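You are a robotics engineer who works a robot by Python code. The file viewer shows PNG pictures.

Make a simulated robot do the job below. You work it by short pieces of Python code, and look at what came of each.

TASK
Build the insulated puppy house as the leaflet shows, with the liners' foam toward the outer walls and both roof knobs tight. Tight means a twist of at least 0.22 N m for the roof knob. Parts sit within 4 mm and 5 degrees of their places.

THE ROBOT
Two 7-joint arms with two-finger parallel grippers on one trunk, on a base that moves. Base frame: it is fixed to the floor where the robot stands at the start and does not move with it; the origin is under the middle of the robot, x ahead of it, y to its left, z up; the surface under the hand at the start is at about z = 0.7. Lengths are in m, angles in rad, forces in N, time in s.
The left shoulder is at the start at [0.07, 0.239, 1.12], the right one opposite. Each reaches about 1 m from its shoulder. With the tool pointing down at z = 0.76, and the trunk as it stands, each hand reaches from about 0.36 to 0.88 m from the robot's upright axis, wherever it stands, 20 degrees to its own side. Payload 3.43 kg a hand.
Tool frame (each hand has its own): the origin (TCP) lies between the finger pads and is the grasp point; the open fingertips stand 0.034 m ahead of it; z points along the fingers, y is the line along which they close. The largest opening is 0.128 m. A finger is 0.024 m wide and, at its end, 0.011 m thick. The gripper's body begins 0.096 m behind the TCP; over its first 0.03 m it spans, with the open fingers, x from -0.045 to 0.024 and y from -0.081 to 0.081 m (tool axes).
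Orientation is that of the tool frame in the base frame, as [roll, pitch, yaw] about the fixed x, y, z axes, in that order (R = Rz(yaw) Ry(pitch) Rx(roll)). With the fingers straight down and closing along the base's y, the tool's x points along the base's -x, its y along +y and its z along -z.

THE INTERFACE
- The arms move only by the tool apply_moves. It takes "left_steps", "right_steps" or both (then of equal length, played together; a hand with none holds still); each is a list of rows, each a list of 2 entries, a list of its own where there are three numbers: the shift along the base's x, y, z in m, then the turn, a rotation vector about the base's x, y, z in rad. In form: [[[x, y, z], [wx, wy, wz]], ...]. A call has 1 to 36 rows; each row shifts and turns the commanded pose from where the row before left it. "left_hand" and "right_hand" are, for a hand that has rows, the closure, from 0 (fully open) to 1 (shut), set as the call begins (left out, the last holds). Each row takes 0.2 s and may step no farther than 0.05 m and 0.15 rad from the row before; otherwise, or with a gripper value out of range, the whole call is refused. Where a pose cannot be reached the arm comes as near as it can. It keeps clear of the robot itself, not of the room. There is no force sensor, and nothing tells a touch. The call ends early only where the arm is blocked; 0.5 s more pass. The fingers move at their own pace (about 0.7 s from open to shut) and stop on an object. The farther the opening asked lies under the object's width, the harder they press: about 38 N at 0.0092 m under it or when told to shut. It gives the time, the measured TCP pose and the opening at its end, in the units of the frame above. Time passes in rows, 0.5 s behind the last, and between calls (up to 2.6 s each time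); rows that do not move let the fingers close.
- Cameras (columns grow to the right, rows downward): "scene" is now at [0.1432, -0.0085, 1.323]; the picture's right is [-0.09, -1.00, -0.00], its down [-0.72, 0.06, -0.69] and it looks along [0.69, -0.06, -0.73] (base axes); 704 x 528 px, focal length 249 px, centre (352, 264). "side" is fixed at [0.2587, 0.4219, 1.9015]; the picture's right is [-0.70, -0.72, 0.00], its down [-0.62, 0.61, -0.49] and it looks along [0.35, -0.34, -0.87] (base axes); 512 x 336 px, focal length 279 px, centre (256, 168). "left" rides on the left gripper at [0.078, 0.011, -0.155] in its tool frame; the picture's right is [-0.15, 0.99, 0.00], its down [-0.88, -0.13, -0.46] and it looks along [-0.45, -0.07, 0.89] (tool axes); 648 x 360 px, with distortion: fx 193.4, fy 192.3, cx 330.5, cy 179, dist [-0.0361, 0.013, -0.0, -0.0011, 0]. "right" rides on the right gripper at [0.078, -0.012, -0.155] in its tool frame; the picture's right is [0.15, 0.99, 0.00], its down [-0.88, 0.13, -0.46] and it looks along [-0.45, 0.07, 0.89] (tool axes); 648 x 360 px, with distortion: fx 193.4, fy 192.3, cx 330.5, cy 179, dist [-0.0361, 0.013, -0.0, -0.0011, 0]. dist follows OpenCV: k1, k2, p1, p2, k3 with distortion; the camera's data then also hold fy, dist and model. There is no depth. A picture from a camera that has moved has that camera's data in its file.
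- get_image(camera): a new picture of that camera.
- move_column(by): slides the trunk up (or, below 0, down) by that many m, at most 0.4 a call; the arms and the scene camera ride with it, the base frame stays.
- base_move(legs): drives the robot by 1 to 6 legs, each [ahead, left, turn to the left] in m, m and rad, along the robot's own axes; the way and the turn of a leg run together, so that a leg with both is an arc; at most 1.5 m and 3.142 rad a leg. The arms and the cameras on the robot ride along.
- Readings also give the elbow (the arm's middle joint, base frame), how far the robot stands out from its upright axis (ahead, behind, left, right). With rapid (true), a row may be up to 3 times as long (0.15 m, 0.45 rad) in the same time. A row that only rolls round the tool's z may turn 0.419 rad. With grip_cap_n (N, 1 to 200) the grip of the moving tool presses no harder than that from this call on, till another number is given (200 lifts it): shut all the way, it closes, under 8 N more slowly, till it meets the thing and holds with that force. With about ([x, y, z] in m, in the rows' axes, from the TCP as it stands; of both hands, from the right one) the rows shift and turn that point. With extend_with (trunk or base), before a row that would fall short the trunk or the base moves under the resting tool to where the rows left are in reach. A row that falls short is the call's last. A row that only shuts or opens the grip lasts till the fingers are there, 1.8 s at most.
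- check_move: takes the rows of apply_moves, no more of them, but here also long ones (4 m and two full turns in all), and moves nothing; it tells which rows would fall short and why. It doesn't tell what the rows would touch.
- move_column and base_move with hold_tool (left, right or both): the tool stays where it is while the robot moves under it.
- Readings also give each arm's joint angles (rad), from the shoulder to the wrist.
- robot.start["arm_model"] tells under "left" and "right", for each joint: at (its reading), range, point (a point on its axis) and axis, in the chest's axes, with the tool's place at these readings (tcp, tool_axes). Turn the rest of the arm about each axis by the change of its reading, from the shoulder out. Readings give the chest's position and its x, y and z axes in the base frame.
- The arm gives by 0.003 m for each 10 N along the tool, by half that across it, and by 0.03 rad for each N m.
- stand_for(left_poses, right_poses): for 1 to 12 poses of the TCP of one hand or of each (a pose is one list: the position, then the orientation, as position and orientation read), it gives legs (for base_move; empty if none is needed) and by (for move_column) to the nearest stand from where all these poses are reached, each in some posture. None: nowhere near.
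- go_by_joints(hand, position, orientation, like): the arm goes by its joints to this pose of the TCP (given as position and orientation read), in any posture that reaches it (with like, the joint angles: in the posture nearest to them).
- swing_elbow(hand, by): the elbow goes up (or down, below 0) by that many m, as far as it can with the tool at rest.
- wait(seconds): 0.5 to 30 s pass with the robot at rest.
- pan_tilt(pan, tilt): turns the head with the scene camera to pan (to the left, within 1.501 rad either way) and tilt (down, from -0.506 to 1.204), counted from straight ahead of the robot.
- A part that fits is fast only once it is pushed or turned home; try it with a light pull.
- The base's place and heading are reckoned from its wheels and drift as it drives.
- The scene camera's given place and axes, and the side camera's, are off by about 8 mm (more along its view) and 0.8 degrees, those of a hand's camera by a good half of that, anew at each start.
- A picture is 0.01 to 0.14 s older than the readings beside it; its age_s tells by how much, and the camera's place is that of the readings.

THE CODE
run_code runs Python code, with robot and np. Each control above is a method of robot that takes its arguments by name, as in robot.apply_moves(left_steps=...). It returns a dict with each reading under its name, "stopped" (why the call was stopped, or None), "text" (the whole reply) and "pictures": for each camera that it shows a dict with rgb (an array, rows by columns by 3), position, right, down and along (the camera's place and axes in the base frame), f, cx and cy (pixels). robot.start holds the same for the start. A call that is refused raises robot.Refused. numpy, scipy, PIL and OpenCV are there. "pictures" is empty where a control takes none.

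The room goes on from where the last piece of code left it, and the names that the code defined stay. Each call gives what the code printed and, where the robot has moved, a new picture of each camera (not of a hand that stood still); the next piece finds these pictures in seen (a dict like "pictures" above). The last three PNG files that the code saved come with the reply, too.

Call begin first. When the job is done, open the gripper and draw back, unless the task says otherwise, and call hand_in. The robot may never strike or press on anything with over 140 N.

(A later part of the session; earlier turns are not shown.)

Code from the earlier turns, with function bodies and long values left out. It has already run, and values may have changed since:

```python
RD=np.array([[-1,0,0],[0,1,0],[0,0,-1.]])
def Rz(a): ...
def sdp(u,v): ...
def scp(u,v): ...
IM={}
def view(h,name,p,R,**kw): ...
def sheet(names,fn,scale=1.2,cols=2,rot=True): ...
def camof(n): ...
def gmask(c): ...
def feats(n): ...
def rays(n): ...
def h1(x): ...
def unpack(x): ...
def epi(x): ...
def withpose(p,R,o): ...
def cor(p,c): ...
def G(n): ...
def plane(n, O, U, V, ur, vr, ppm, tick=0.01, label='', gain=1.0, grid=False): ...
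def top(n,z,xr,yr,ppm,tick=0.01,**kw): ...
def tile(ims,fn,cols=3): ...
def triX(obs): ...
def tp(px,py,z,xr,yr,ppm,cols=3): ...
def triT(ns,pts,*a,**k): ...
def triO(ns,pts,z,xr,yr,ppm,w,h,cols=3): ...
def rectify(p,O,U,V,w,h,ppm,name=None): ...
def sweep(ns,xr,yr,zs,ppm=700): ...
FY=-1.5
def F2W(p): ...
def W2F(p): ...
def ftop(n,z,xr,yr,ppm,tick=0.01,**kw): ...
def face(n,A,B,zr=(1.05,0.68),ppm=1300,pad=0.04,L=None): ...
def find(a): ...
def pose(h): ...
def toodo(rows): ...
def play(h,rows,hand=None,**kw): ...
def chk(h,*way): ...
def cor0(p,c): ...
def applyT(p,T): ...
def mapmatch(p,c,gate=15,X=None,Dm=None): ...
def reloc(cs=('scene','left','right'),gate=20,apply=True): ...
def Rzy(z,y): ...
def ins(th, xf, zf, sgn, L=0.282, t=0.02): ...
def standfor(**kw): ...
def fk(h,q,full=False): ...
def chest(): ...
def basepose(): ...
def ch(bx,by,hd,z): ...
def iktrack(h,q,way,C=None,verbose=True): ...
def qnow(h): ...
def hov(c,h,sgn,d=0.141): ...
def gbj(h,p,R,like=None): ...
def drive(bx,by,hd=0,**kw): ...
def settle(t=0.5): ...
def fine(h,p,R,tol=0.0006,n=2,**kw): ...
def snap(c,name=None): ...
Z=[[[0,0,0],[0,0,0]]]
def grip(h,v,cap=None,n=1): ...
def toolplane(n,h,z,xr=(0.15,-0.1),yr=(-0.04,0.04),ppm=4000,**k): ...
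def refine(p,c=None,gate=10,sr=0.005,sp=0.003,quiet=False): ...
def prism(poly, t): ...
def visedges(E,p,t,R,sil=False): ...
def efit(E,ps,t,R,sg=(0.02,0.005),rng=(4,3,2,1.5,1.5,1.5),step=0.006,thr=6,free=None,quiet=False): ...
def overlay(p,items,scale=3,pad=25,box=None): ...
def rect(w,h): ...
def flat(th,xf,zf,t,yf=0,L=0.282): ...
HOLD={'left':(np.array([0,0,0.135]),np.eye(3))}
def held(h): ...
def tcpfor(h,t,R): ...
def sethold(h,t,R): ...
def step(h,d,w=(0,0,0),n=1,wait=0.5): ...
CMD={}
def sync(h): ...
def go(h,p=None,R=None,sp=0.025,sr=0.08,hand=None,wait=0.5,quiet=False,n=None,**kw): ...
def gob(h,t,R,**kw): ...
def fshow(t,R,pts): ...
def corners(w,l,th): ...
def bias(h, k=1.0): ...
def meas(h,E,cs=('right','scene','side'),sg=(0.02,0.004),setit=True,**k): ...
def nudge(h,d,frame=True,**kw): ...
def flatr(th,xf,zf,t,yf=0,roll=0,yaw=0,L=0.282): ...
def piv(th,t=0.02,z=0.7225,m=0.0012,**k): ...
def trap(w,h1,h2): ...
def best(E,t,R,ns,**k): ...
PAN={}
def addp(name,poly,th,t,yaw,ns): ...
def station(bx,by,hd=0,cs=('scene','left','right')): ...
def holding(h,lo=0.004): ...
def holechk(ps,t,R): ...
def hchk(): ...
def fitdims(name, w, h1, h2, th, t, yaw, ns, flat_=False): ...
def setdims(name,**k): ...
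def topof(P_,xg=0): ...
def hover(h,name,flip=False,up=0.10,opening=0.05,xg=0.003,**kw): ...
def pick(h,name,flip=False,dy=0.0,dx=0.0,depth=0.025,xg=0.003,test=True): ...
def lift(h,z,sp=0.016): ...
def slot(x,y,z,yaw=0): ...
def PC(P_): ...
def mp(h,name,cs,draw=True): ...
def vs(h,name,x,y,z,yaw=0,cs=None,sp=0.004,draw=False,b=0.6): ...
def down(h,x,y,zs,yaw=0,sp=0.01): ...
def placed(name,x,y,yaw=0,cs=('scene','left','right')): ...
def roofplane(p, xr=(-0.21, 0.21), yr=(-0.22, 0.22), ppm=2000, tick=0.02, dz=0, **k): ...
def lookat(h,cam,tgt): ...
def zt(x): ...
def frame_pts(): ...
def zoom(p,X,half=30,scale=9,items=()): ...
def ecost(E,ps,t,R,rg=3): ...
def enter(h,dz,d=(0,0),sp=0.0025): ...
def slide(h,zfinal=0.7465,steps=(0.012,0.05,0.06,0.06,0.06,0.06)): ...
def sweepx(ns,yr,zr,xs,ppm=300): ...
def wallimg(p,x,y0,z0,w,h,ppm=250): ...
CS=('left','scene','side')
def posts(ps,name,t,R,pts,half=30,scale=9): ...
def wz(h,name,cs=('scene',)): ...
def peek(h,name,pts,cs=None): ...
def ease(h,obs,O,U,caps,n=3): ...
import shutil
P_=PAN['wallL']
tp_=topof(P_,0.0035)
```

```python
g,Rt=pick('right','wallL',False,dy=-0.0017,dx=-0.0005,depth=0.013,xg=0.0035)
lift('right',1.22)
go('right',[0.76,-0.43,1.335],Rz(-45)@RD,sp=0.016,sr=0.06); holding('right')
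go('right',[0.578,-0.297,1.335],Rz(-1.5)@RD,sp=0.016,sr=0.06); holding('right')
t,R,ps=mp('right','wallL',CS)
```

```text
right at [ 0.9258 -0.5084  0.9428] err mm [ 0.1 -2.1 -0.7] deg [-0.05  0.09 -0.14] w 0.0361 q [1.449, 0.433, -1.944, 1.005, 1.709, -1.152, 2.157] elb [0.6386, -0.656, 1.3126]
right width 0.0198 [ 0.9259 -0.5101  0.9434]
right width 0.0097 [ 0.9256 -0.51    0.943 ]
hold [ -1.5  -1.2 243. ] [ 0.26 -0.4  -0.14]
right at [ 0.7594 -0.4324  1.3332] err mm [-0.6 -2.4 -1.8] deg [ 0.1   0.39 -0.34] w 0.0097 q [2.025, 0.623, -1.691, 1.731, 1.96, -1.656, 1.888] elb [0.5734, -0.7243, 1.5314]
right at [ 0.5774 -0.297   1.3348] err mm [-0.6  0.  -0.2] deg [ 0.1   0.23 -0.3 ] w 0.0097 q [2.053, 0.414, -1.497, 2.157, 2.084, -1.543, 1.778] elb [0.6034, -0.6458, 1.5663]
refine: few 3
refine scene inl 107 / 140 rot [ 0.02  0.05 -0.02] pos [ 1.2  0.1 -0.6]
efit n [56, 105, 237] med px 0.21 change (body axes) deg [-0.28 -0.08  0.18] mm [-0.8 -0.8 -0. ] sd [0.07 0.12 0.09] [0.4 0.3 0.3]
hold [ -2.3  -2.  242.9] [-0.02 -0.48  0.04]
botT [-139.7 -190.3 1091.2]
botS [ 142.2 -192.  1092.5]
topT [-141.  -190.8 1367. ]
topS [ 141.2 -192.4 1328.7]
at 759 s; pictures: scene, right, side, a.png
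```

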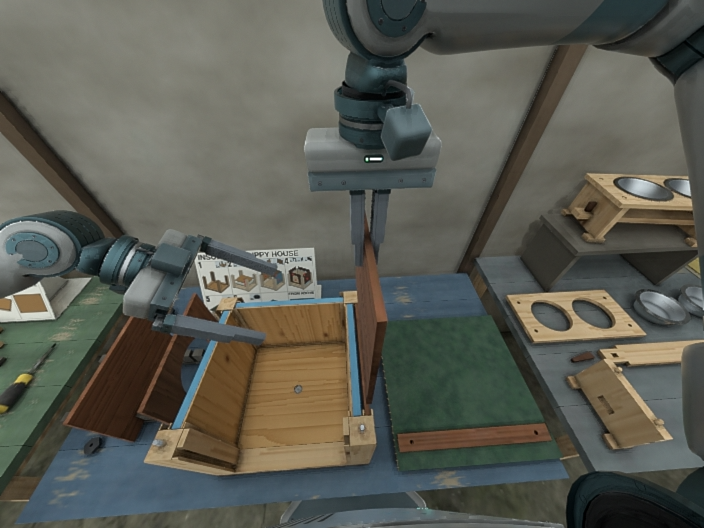

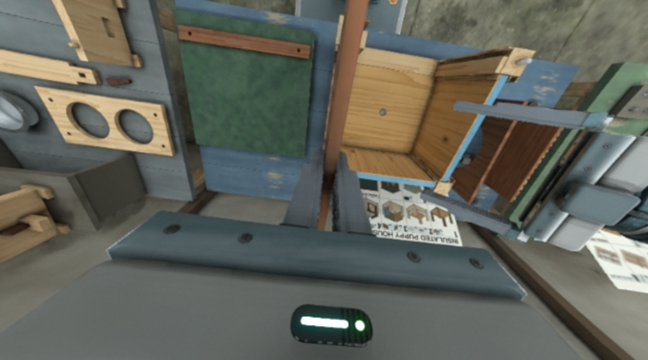

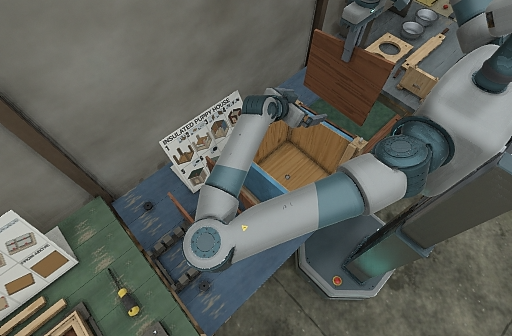

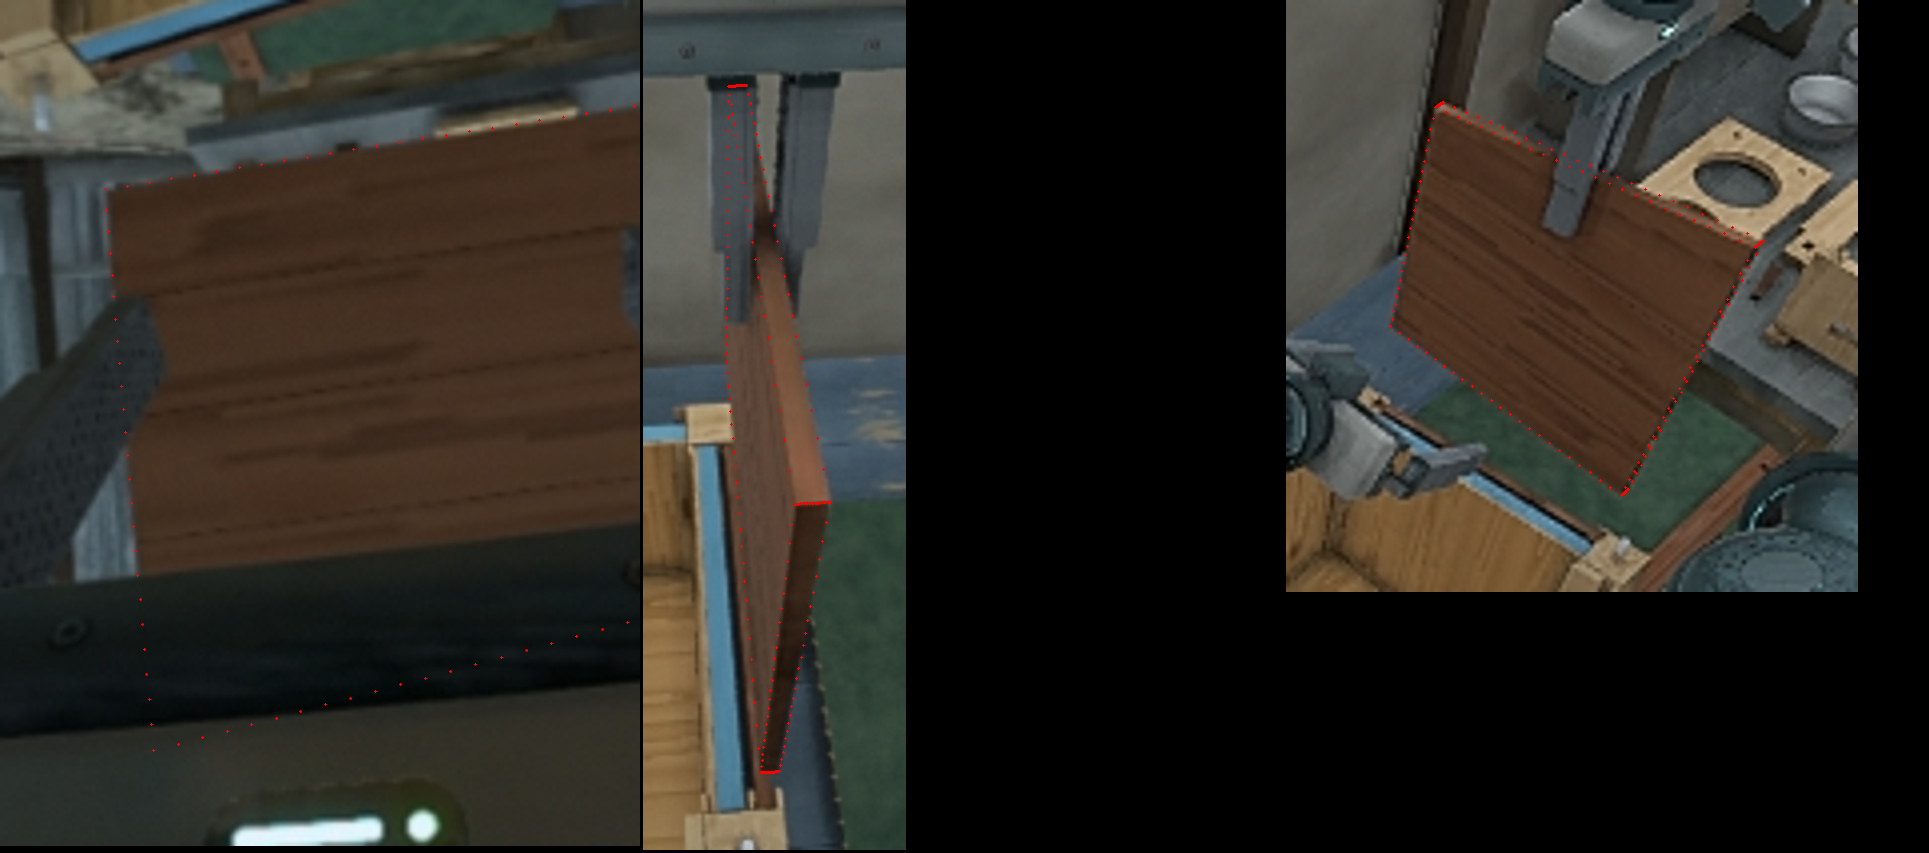

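```python
station(0.175,0.115,0); holding('right')
gob('right',*slot(0.003,0.189,1.075,0),sp=0.008)
t,R,ps=mp('right','wallL',CS)
```

```text
base [ 0.1779  0.1199 -1.3625]
reloc n [131, 93, 141] med px 0.26 yaw deg 0.214 shift mm [ 0.56 -4.13]
reloc n [128, 95, 124] med px 0.24 yaw deg -0.003 shift mm [-0.11  0.09]
base [ 0.1775  0.1143 -1.1512]
right at [0.5915 0.0845 1.3156] err mm [ 1.1  1.4 -2.4] deg [0.12 0.26 0.1 ] w 0.0097 q [2.009, 0.377, -1.524, 2.128, 2.035, -1.525, 1.758] elb [0.6151, -0.2647, 1.5514]
refine left inl 79 / 92 rot [ 0.1   0.01 -0.07] pos [-0.3  0.1  0.1]
refine scene inl 98 / 124 rot [-0.   -0.02 -0.02] pos [ 0.5  0.1 -0.6]
efit n [72, 138, 230] med px 0.21 change (body axes) deg [ 0.13 -0.09 -0.07] mm [-0.9 -1.1  0.1] sd [0.06 0.13 0.07] [0.4 0.2 0.3]
hold [ -3.2  -3.1 243.1] [ 0.11 -0.57 -0.03]
botT [-137.1  189.4 1072.9]
botS [ 144.9  190.2 1072.1]
topT [-136.2  189.4 1348.7]
topS [ 145.6  190.3 1308.3]
at 766 s; pictures: scene, right, left, side, a.png
```

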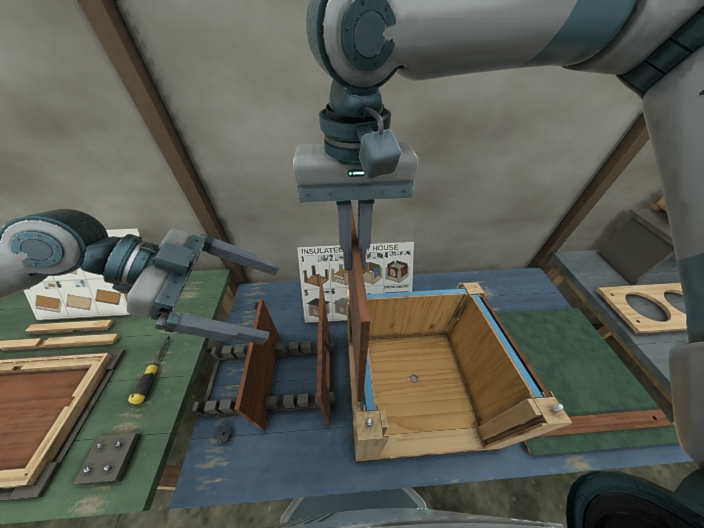

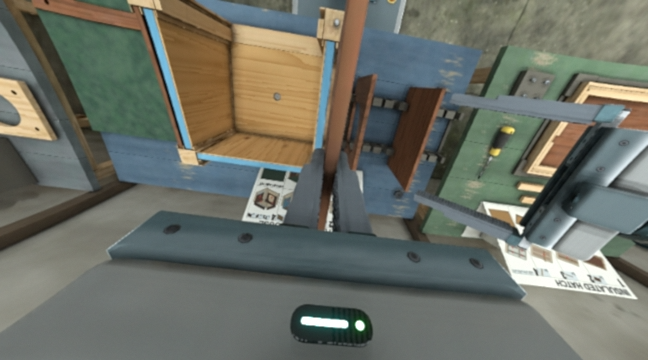

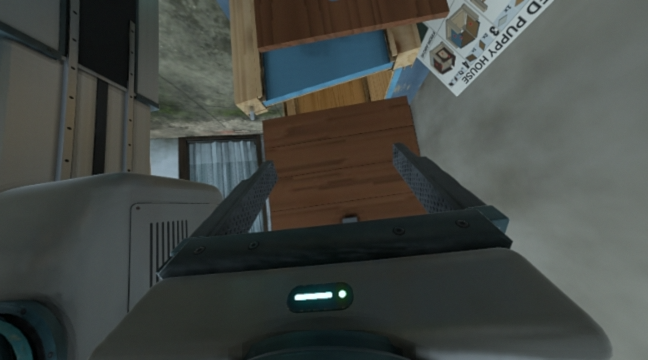

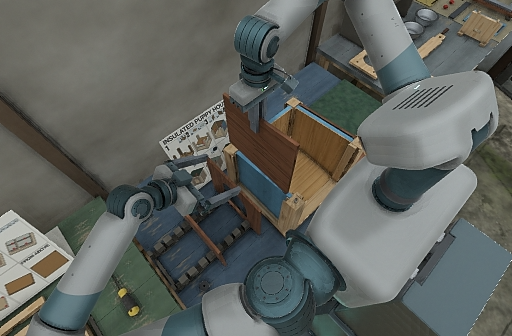

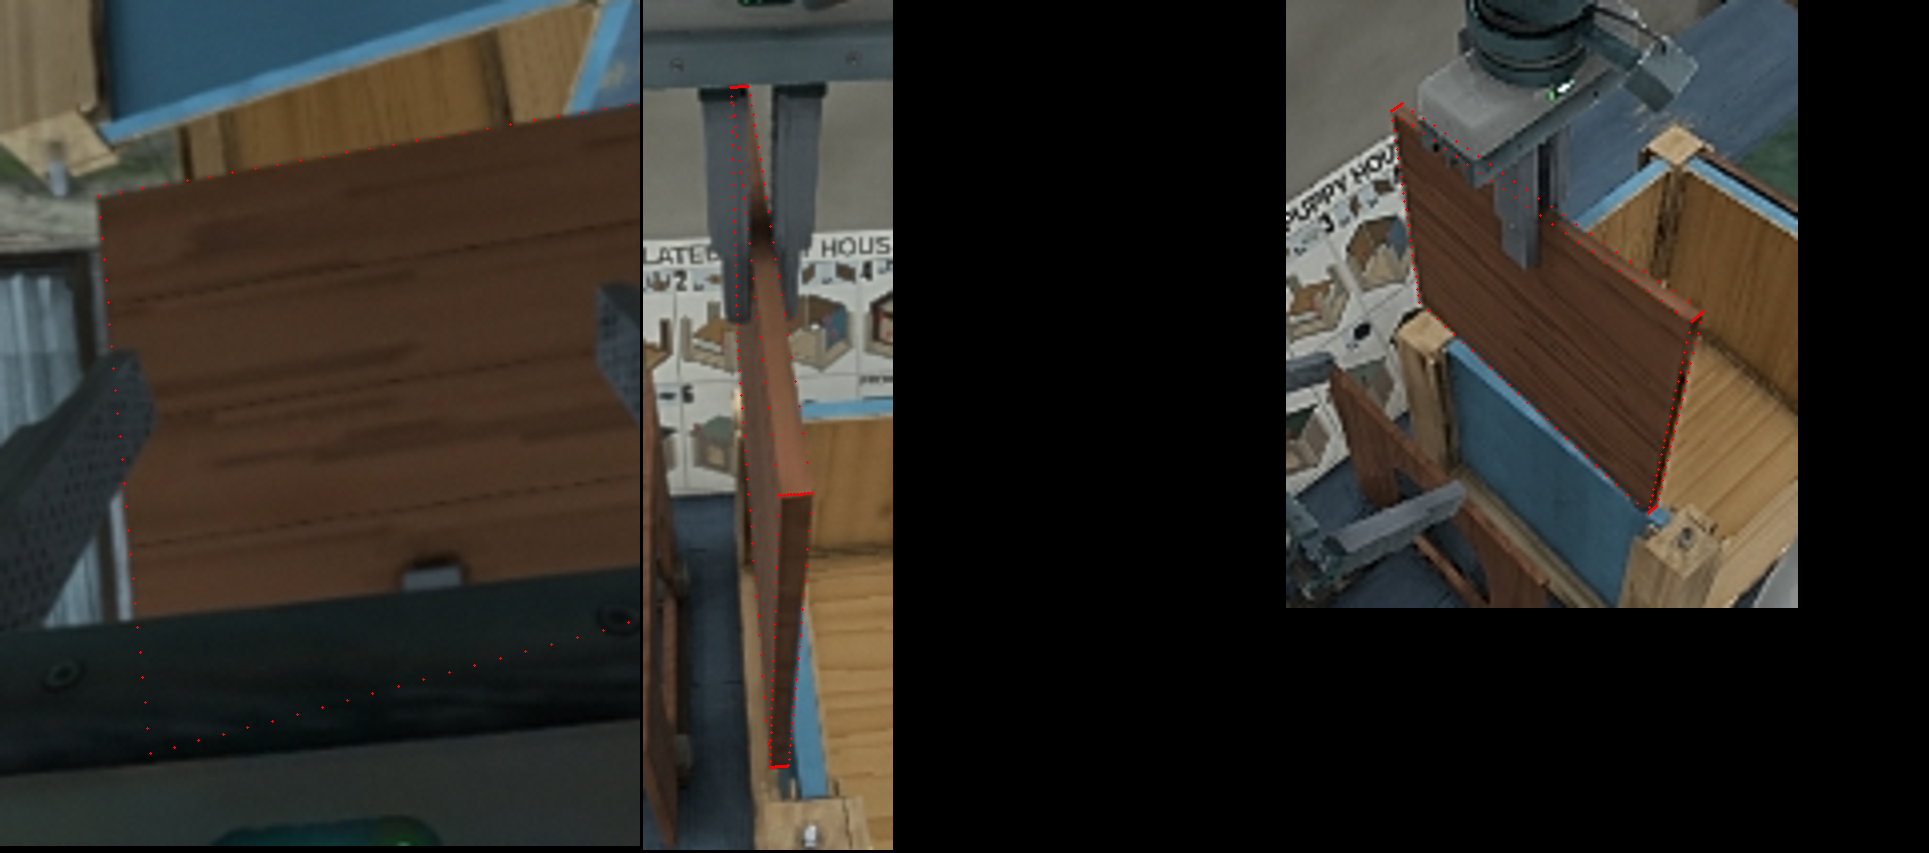

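```python
IM['scL']=ps[1]; IM['lL']=ps[0]
t,R,ps=vs('right','wallL',0.003,0.189,1.034,sp=0.008)
t,R,ps=vs('right','wallL',0.003,0.189,1.029)
posts(ps,'wallL',t,R,[(-0.14,0.18,1.025),(0.14,0.18,1.0)])
```

```text
right at [0.5908 0.0839 1.2752] err mm [ 1.   0.2 -1.9] deg [-0.26  0.01 -0.28] w 0.0097 q [1.957, 0.374, -1.569, 2.175, 1.955, -1.48, 1.801] elb [0.6273, -0.2644, 1.5269]
refine left inl 77 / 93 rot [ 0.1   0.01 -0.06] pos [-0.2 -0.  -0.1]
refine scene inl 88 / 117 rot [-0.   -0.02 -0.02] pos [ 0.6  0.  -0.7]
efit n [92, 131, 229] med px 0.23 change (body axes) deg [-0.22  0.15  0.08] mm [ 0.6  1.2 -1.7] sd [0.07 0.14 0.08] [0.4 0.2 0.3]
hold [ -2.6  -1.9 241.4] [-0.11 -0.42  0.05]
botT [-137.7  190.2 1034.2]
botS [ 144.3  188.4 1033.4]
topT [-137.   190.4 1310. ]
topS [ 144.9  188.6 1269.6]
right at [0.5888 0.083  1.2715] err mm [-1.  -0.5  1.1] deg [ 0.02 -0.08  0.03] w 0.0097 q [1.95, 0.375, -1.576, 2.187, 1.937, -1.477, 1.803] elb [0.6282, -0.2644, 1.5273]
refine left inl 80 / 93 rot [ 0.12  0.02 -0.09] pos [ 0.2 -0.1 -0.1]
refine scene inl 95 / 125 rot [-0.01 -0.02 -0.01] pos [ 0.5  0.  -0.7]
efit n [103, 122, 233] med px 0.22 change (body axes) deg [ 0.2  -0.11 -0.02] mm [-2.  -1.2  1.9] sd [0.07 0.13 0.08] [0.4 0.2 0.3]
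hold [ -4.6  -3.1 243.2] [ 0.09 -0.53  0.04]
botT [-136.7  187.3 1027.8]
botS [ 145.3  187.5 1028.7]
topT [-137.6  188.2 1303.6]
topS [ 144.5  188.3 1264.9]
at 771 s; pictures: scene, right, side, a.png
```

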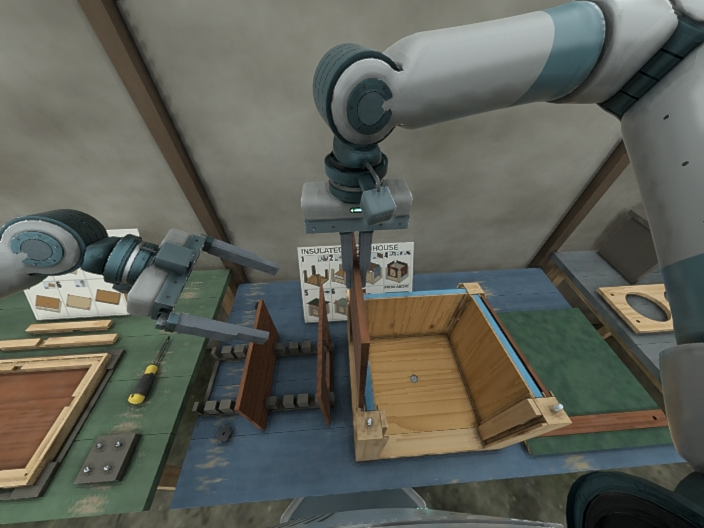

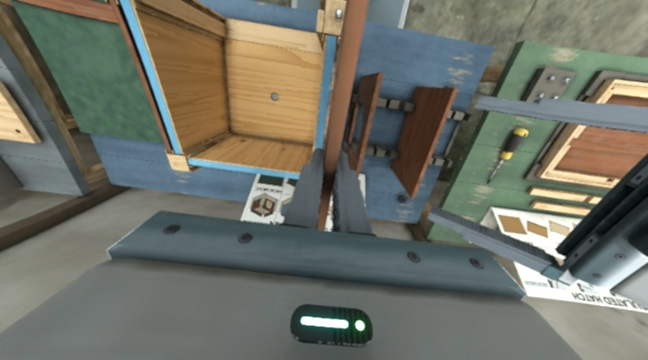

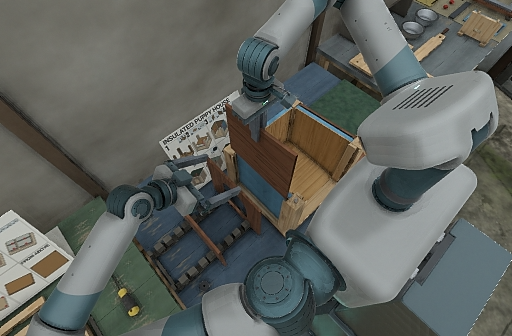

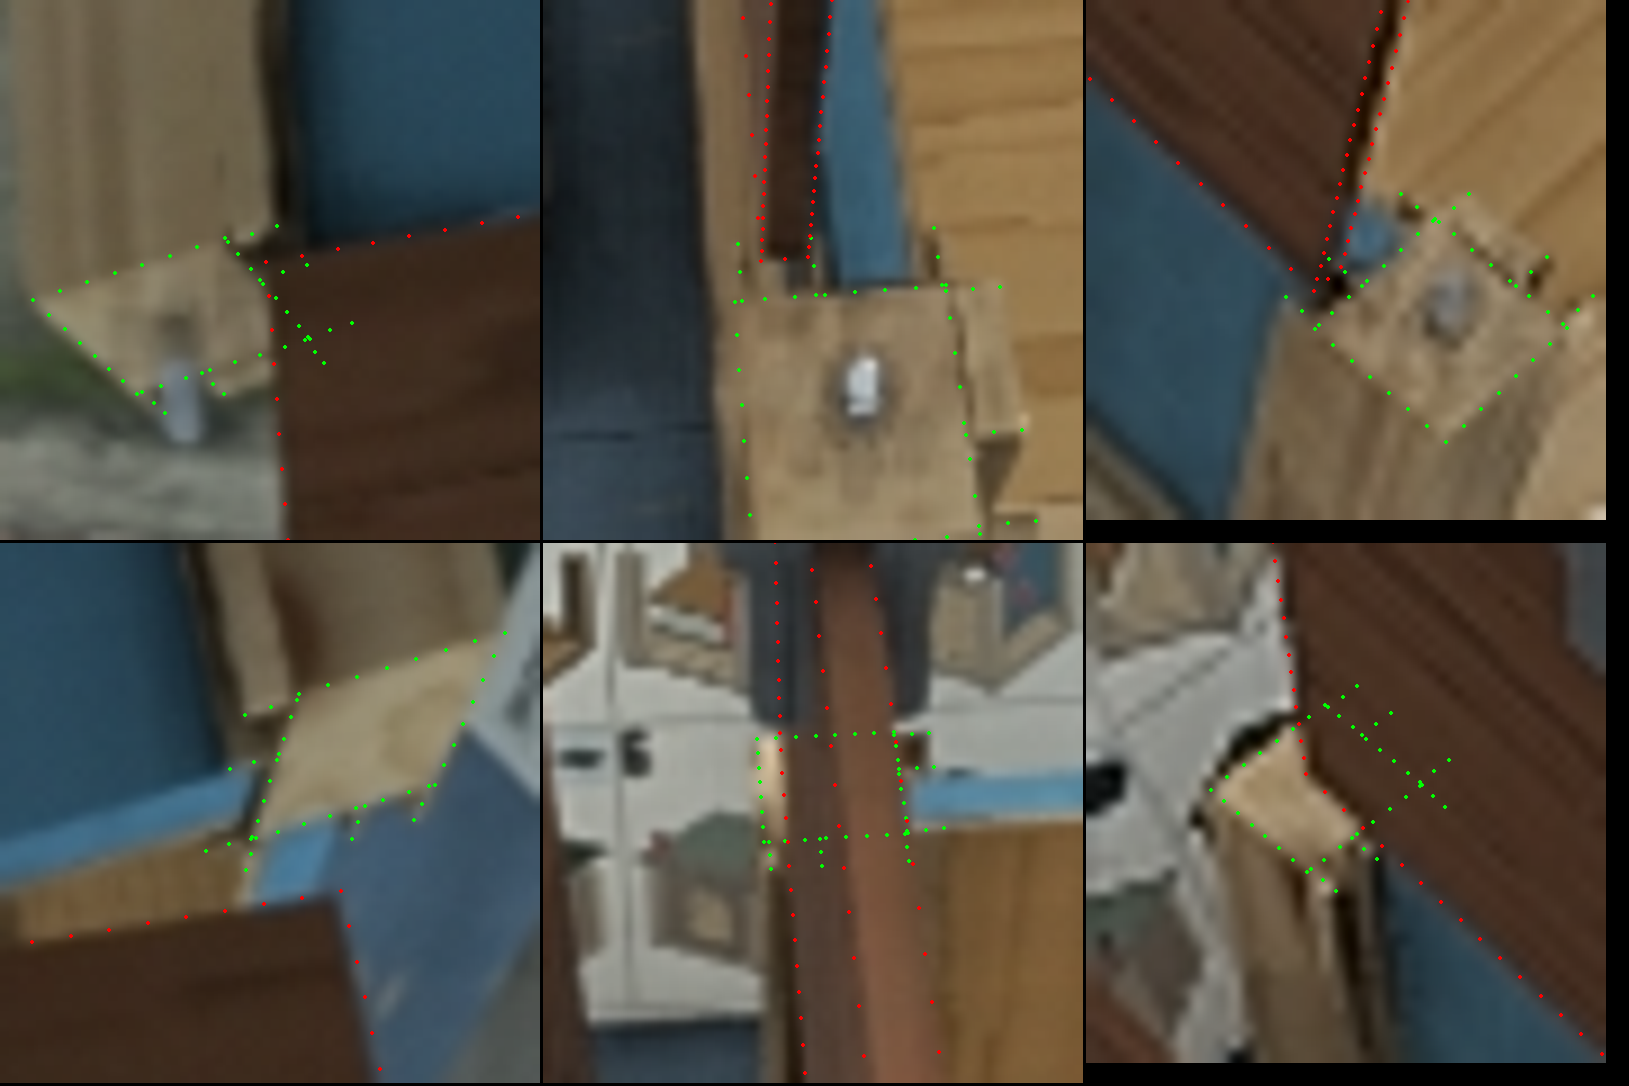

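```python
nudge('right',[-0.001,0.0017,0],sp=0.002)
t,R,ps=mp('right','wallL',CS,False)
yT=W2F(t+R@[0.141,0,0])[1]
if abs(yT-0.189)<0.0011:
    enter('right',0.012)
    t,R,ps=mp('right','wallL',CS,False)
posts(ps,'wallL',t,R,[(-0.14,0.18,1.025),(0.14,0.18,1.0)])
```

```text
right at [0.5893 0.0841 1.2705] err mm [ 0.4 -1.1  0.1] deg [ 0.02 -0.08  0.03] w 0.0097 q [1.95, 0.37, -1.576, 2.189, 1.939, -1.475, 1.808] elb [0.6289, -0.2623, 1.53]
refine left inl 78 / 95 rot [ 0.12  0.   -0.1 ] pos [0.  0.2 0. ]
refine scene inl 95 / 120 rot [-0.   -0.01 -0.02] pos [ 0.6  0.1 -0.7]
efit n [100, 127, 235] med px 0.25 change (body axes) deg [-0.03 -0.03  0.04] mm [ 2.5  0.6 -0.7] sd [0.07 0.14 0.08] [0.4 0.2 0.3]
hold [ -2.   -2.4 242.6] [ 0.05 -0.56  0.08]
botT [-138.7  189.  1027.4]
botS [ 143.3  189.1 1028.4]
topT [-139.7  189.7 1303.2]
topS [ 142.5  189.7 1264.6]
entered mm [ -0.7  -1.2 -11.9] of 12.0 turn deg [0. 0. 0.]
refine left inl 80 / 94 rot [ 0.11  0.02 -0.08] pos [ 0.2 -0.1 -0.1]
refine scene inl 96 / 124 rot [ 0.   -0.   -0.01] pos [ 0.7 -0.1 -0.5]
efit n [111, 123, 242] med px 0.27 change (body axes) deg [ 0.01 -0.03 -0.05] mm [-0.7  1.4 -0.1] sd [0.07 0.15 0.09] [0.4 0.2 0.3]
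hold [ -2.7  -1.  242.5] [ 0.06 -0.59  0.03]
botT [-138.6  189.1 1015.6]
botS [ 143.4  189.4 1016.8]
topT [-139.7  189.9 1291.4]
topS [ 142.4  190.  1253. ]
at 775 s; pictures: scene, right, side, a.png
```

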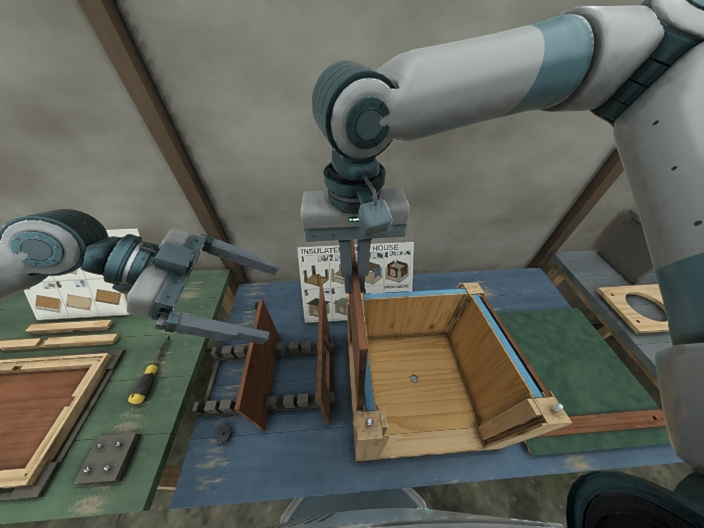

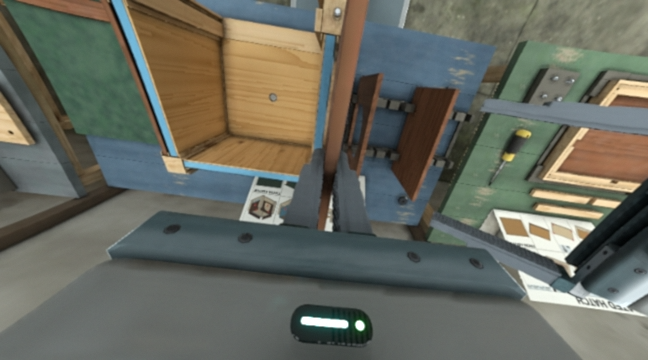

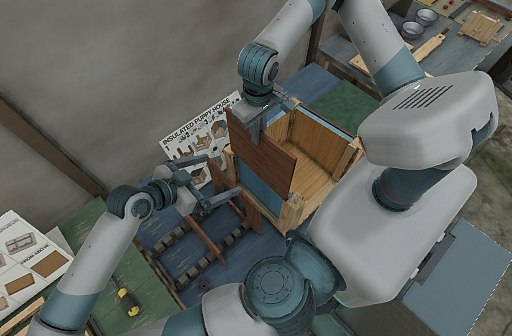

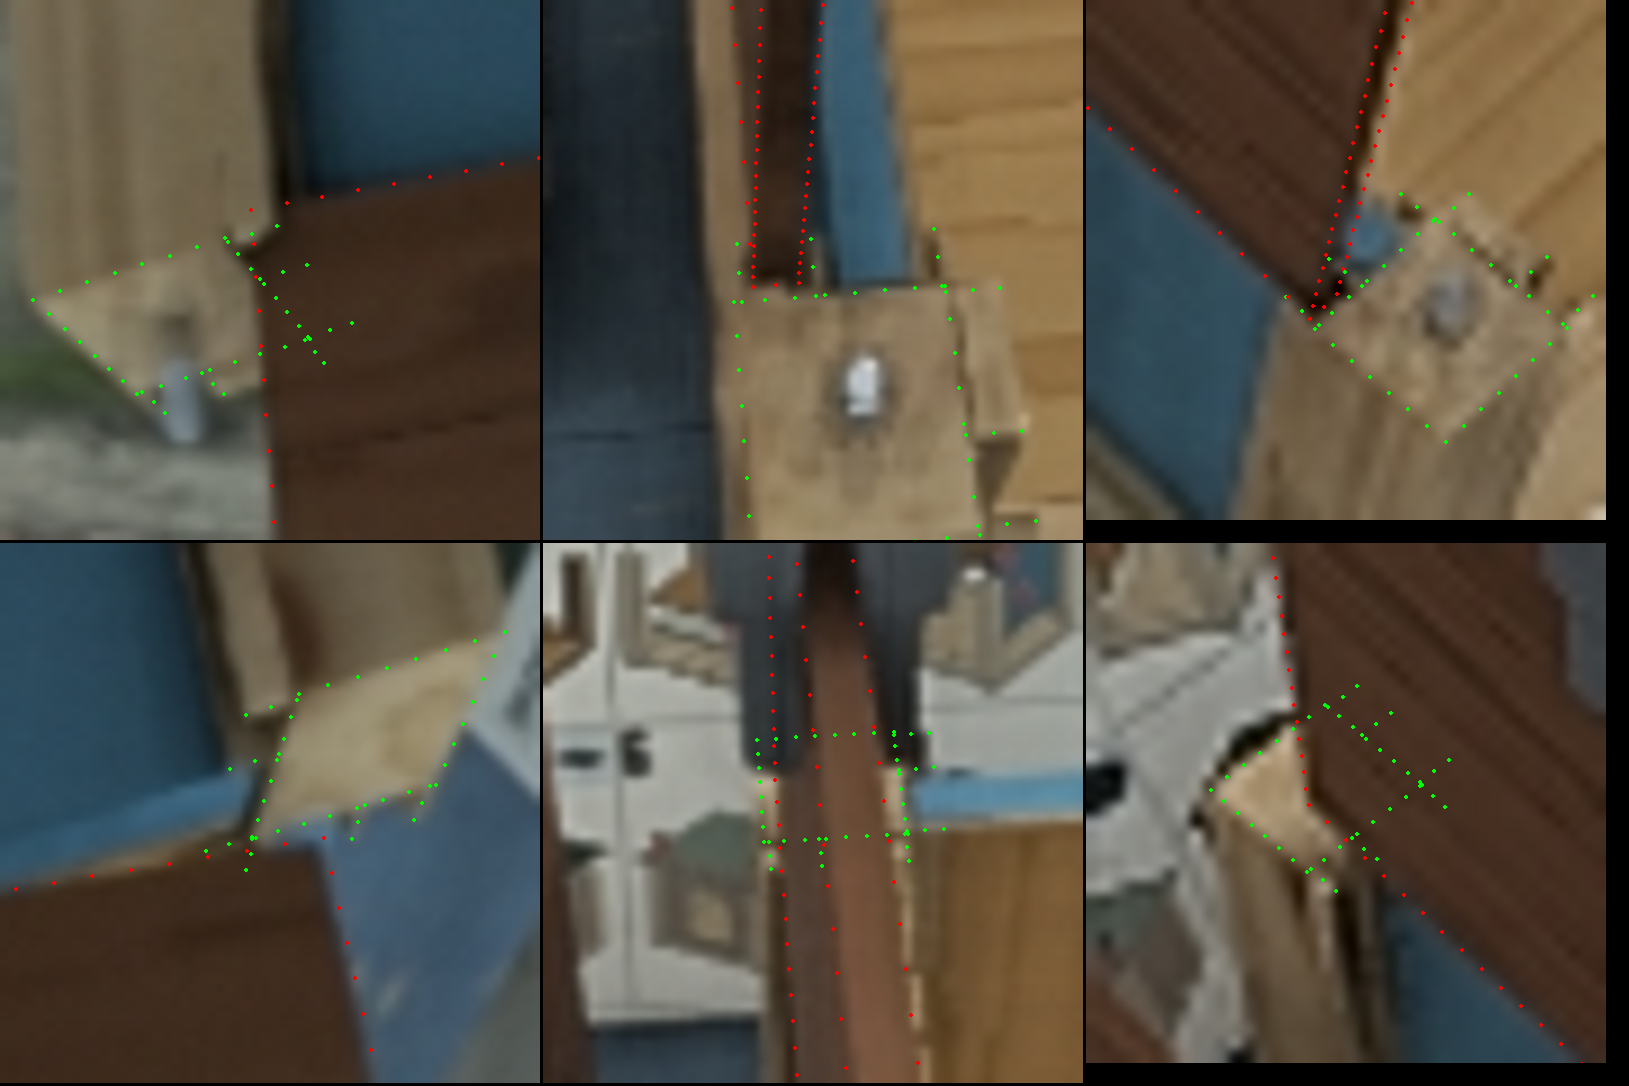

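```python
t,R,ps=vs('right','wallL',-0.0005,0.189,0.991,sp=0.003)
posts(ps,'wallL',t,R,[(-0.14,0.18,1.025),(0.14,0.18,0.985)])
```

```text
right at [0.5859 0.084  1.2328] err mm [-1.   2.1 -0.7] deg [-0.16 -0.24  0.05] w 0.0097 q [1.895, 0.365, -1.623, 2.227, 1.854, -1.438, 1.845] elb [0.6385, -0.2595, 1.5029]
refine left inl 80 / 93 rot [ 0.11  0.01 -0.08] pos [ 0.1 -0.1 -0.2]
refine scene inl 85 / 116 rot [ 0.01 -0.03 -0.01] pos [ 0.4 -0.2 -0.8]
efit n [127, 116, 239] med px 0.24 change (body axes) deg [-0.04  0.03 -0.01] mm [-0.5 -2.3  0.5] sd [0.07 0.13 0.09] [0.4 0.3 0.3]
hold [ -3.2  -3.3 243. ] [ 0.02 -0.56  0.02]
botT [-141.   187.9  989.4]
botS [141.  188.2 990.5]
topT [-142.   188.4 1265.2]
topS [ 140.1  188.6 1226.7]
at 778 s; pictures: scene, right, side, a.png
```

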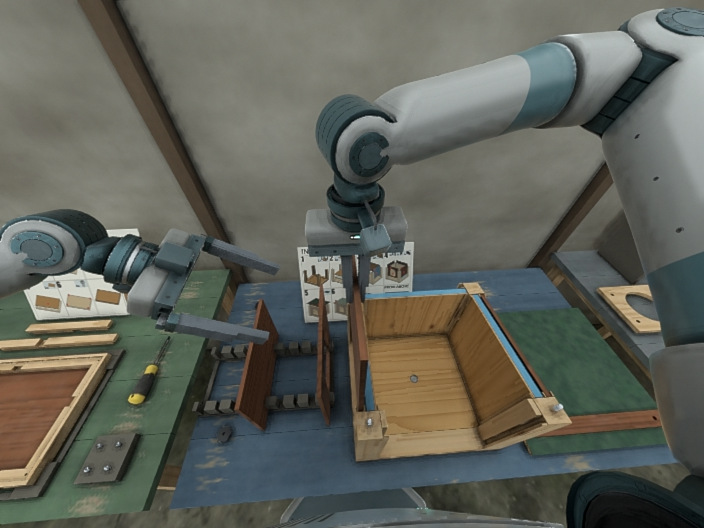

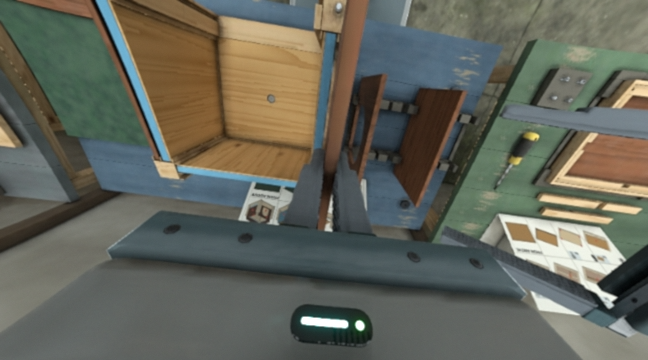

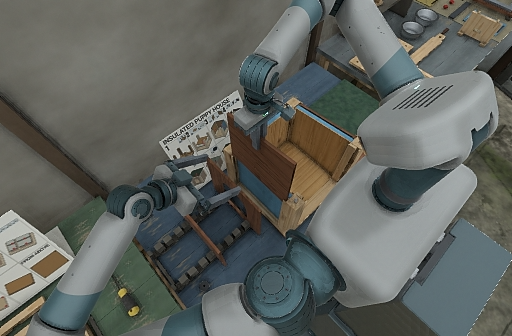

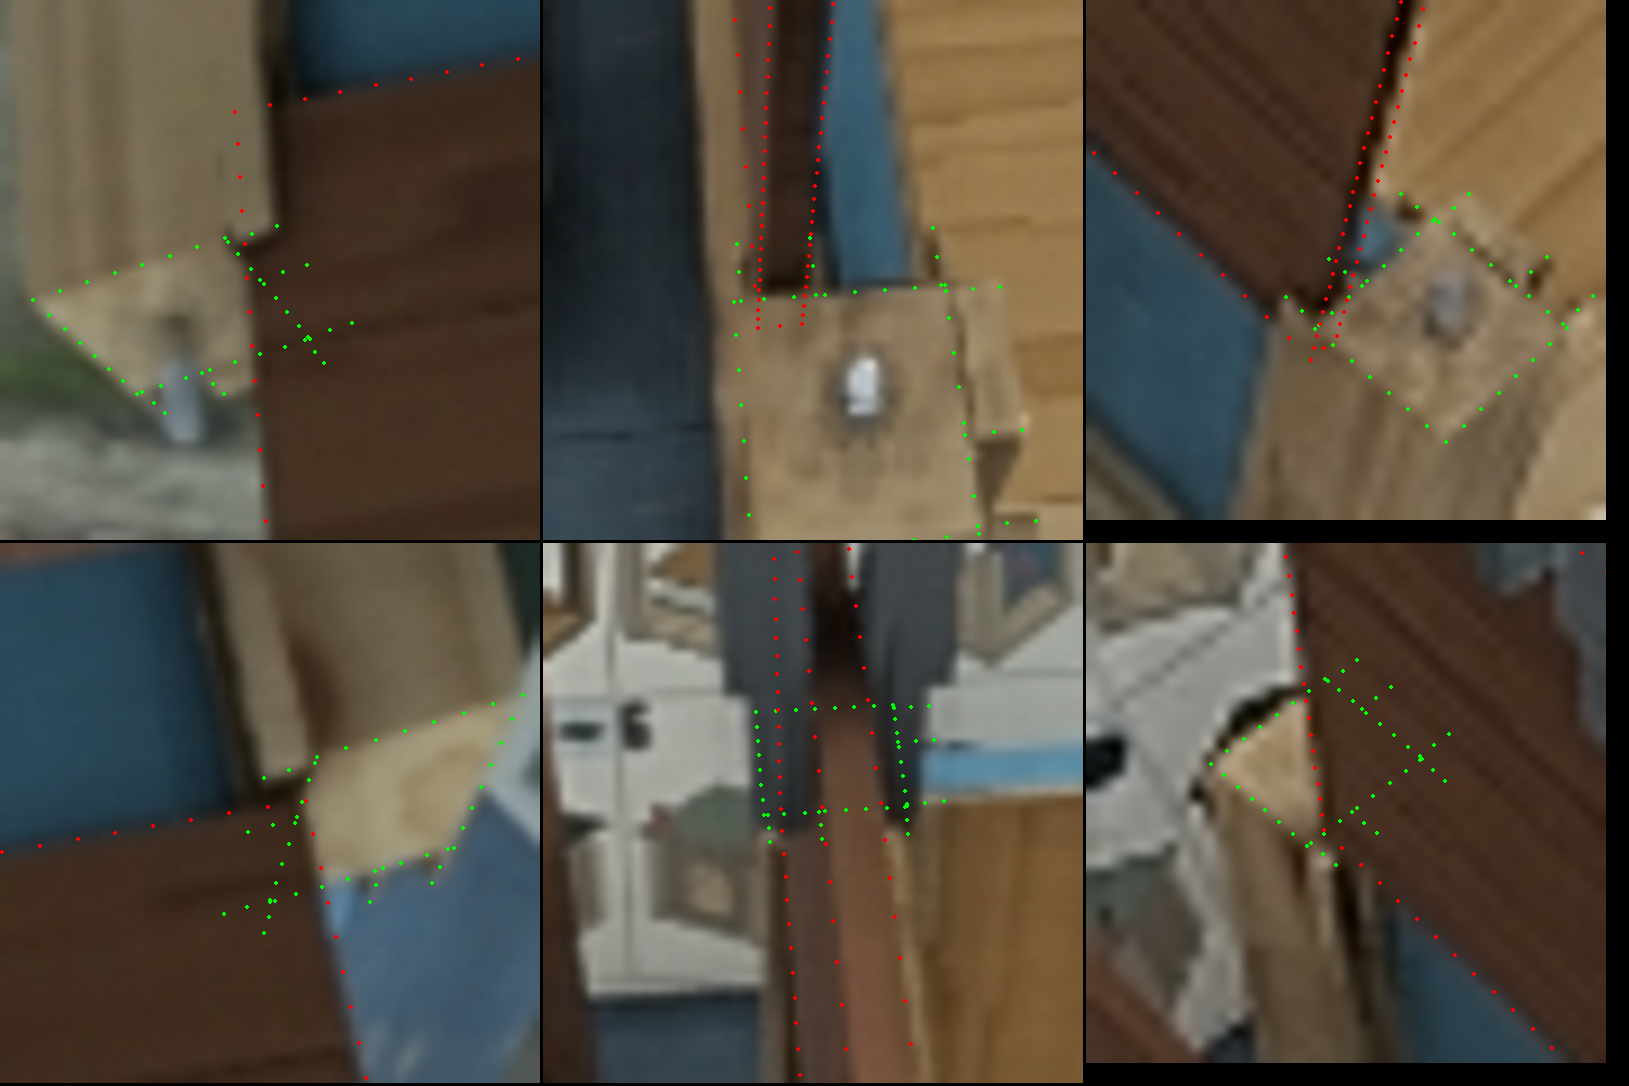

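```python
enter('right',0.015,d=(-0.0003,0.0008))
ps=peek('right','wallL',[(-0.14,0.18,1.025),(0.14,0.18,0.985)])
```

```text
entered mm [  0.8  -2.  -13.7] of 15.0 turn deg [ 0.18  0.05 -0.06]
botT [-140.4  186.8  975.8]
botS [141.6 186.8 976.6]
topT [-141.2  186.5 1251.6]
topS [ 140.9  186.5 1212.8]
at 781 s; pictures: scene, right, side, a.png
```

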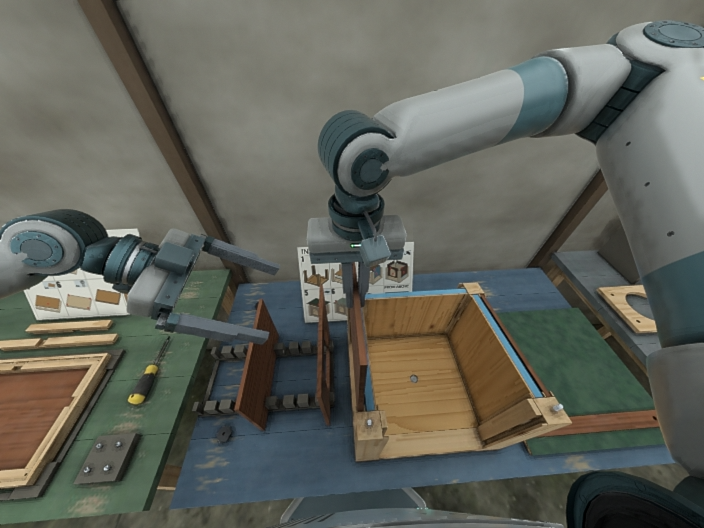

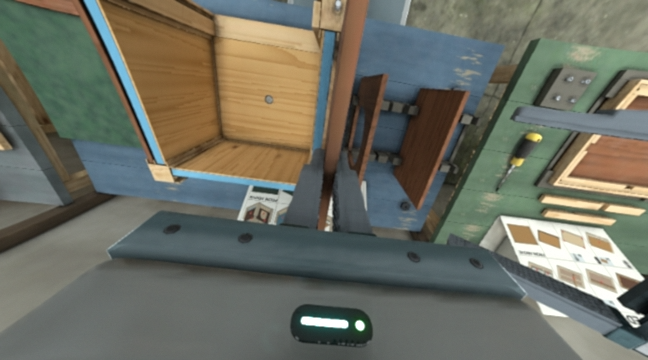

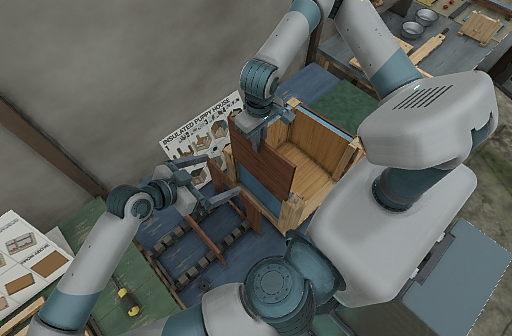

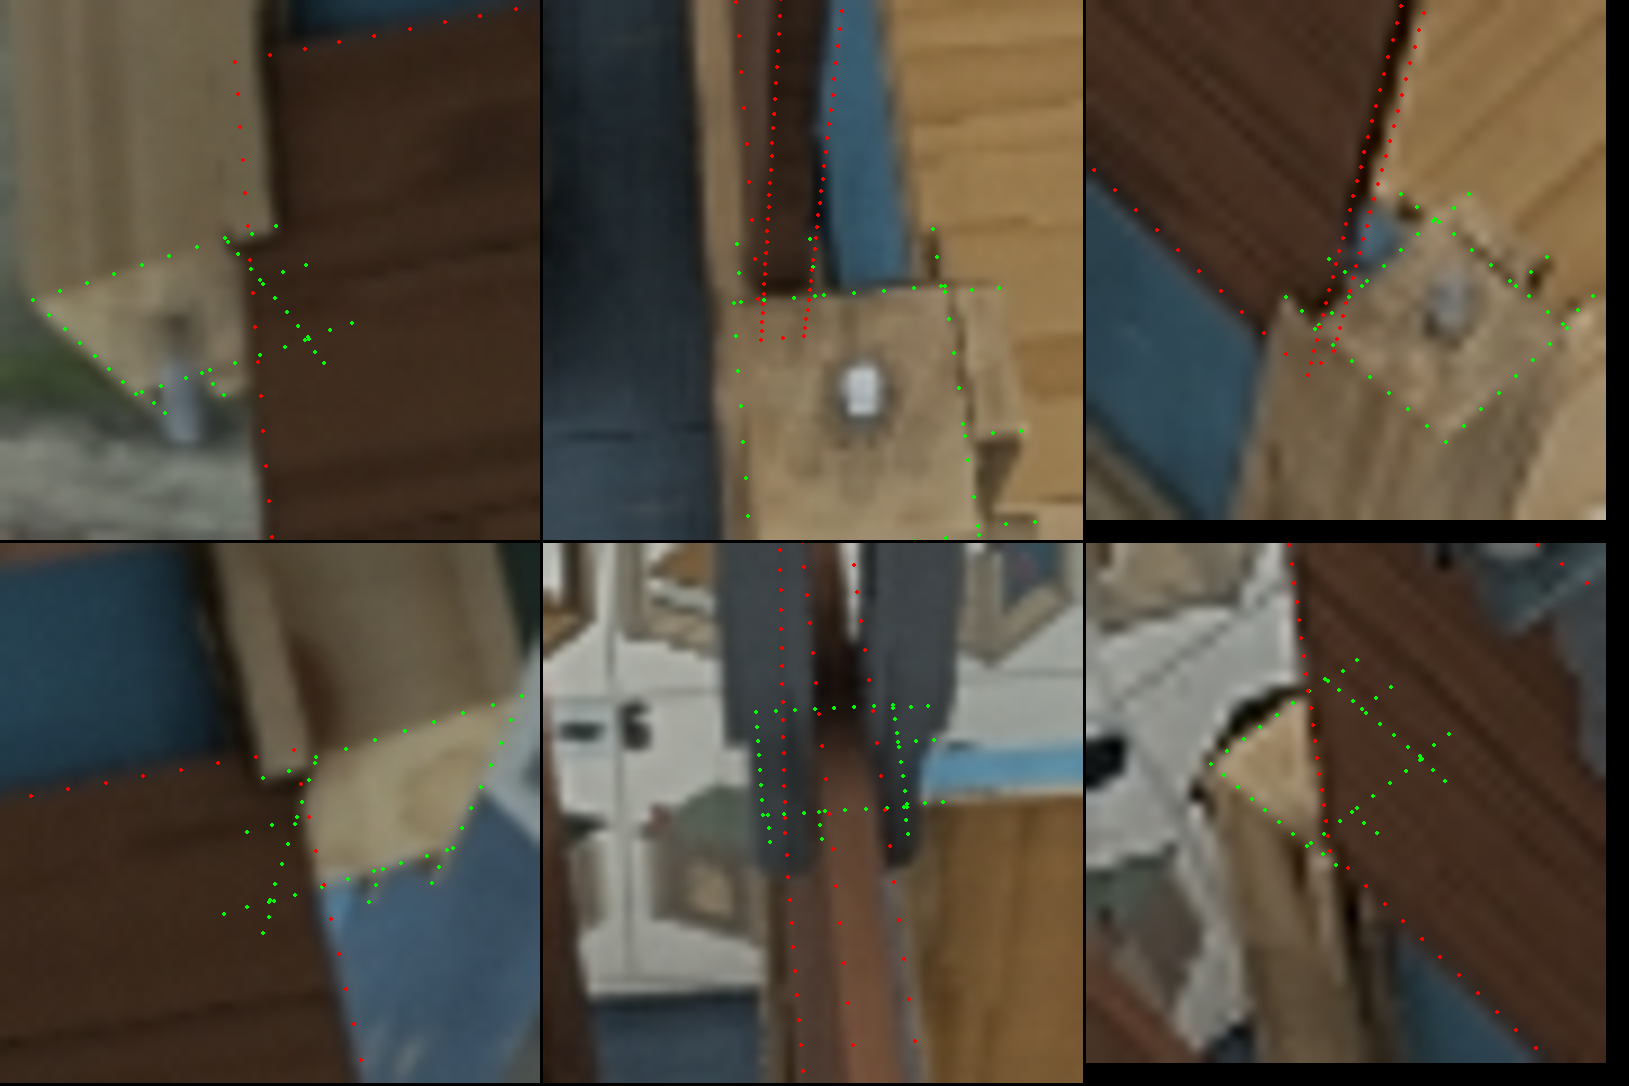

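```python
slide('right',1.043-HOLD['right'][0][2],steps=(0.012,0.05,0.06,0.06,0.06))
ease('right','left',F2W([-0.08,0.194,1.0135]),Rz(FY)[:,0],[12,7,5.3,5.0,4.85,4.75]+list(np.arange(4.7,3.4,-0.05)),n=4)
```

```text
right at [0.5888 0.0821 1.2067] err mm [ 2.2 -0.7  0.2] deg [ 0.15  0.1  -0.07] w 0.0097 q [1.85, 0.367, -1.655, 2.239, 1.796, -1.414, 1.855] elb [0.6431, -0.2638, 1.4866]
right at [0.5874 0.0808 1.1575] err mm [ 0.8 -1.9  1. ] deg [ 0.2  -0.25  0.05] w 0.0097 q [1.773, 0.354, -1.738, 2.265, 1.658, -1.365, 1.897] elb [0.6517, -0.2595, 1.4581]
right at [0.5857 0.082  1.0955] err mm [-0.9 -0.7 -1. ] deg [ 0.08 -0.13  0.05] w 0.0097 q [1.677, 0.339, -1.815, 2.257, 1.518, -1.335, 1.922] elb [0.6576, -0.2529, 1.4098]
right at [0.5857 0.0821 1.0525] err mm [-0.9 -0.6  0.5] deg [ 0.2  -0.13  0.05] w 0.0097 q [1.599, 0.332, -1.873, 2.234, 1.41, -1.312, 1.927] elb [0.6645, -0.2492, 1.3738]
right at [0.5863 0.0818 1.0433] err mm [-0.3 -0.9  0.7] deg [ 0.2  -0.02 -0.01] w 0.0097 q [1.583, 0.33, -1.883, 2.227, 1.391, -1.309, 1.927] elb [0.6632, -0.2495, 1.3708]
bottom z 0.8003032034039926
12.00 0.0098; 7.00 0.0101; 5.30 0.0101; 5.00 0.0101; 4.85 0.0101; 4.75 0.0101; 4.70 0.0101; 4.65 0.0101; 4.60 0.01; 4.55 0.0;
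at 801 s; pictures: scene, right, side, a.png
```

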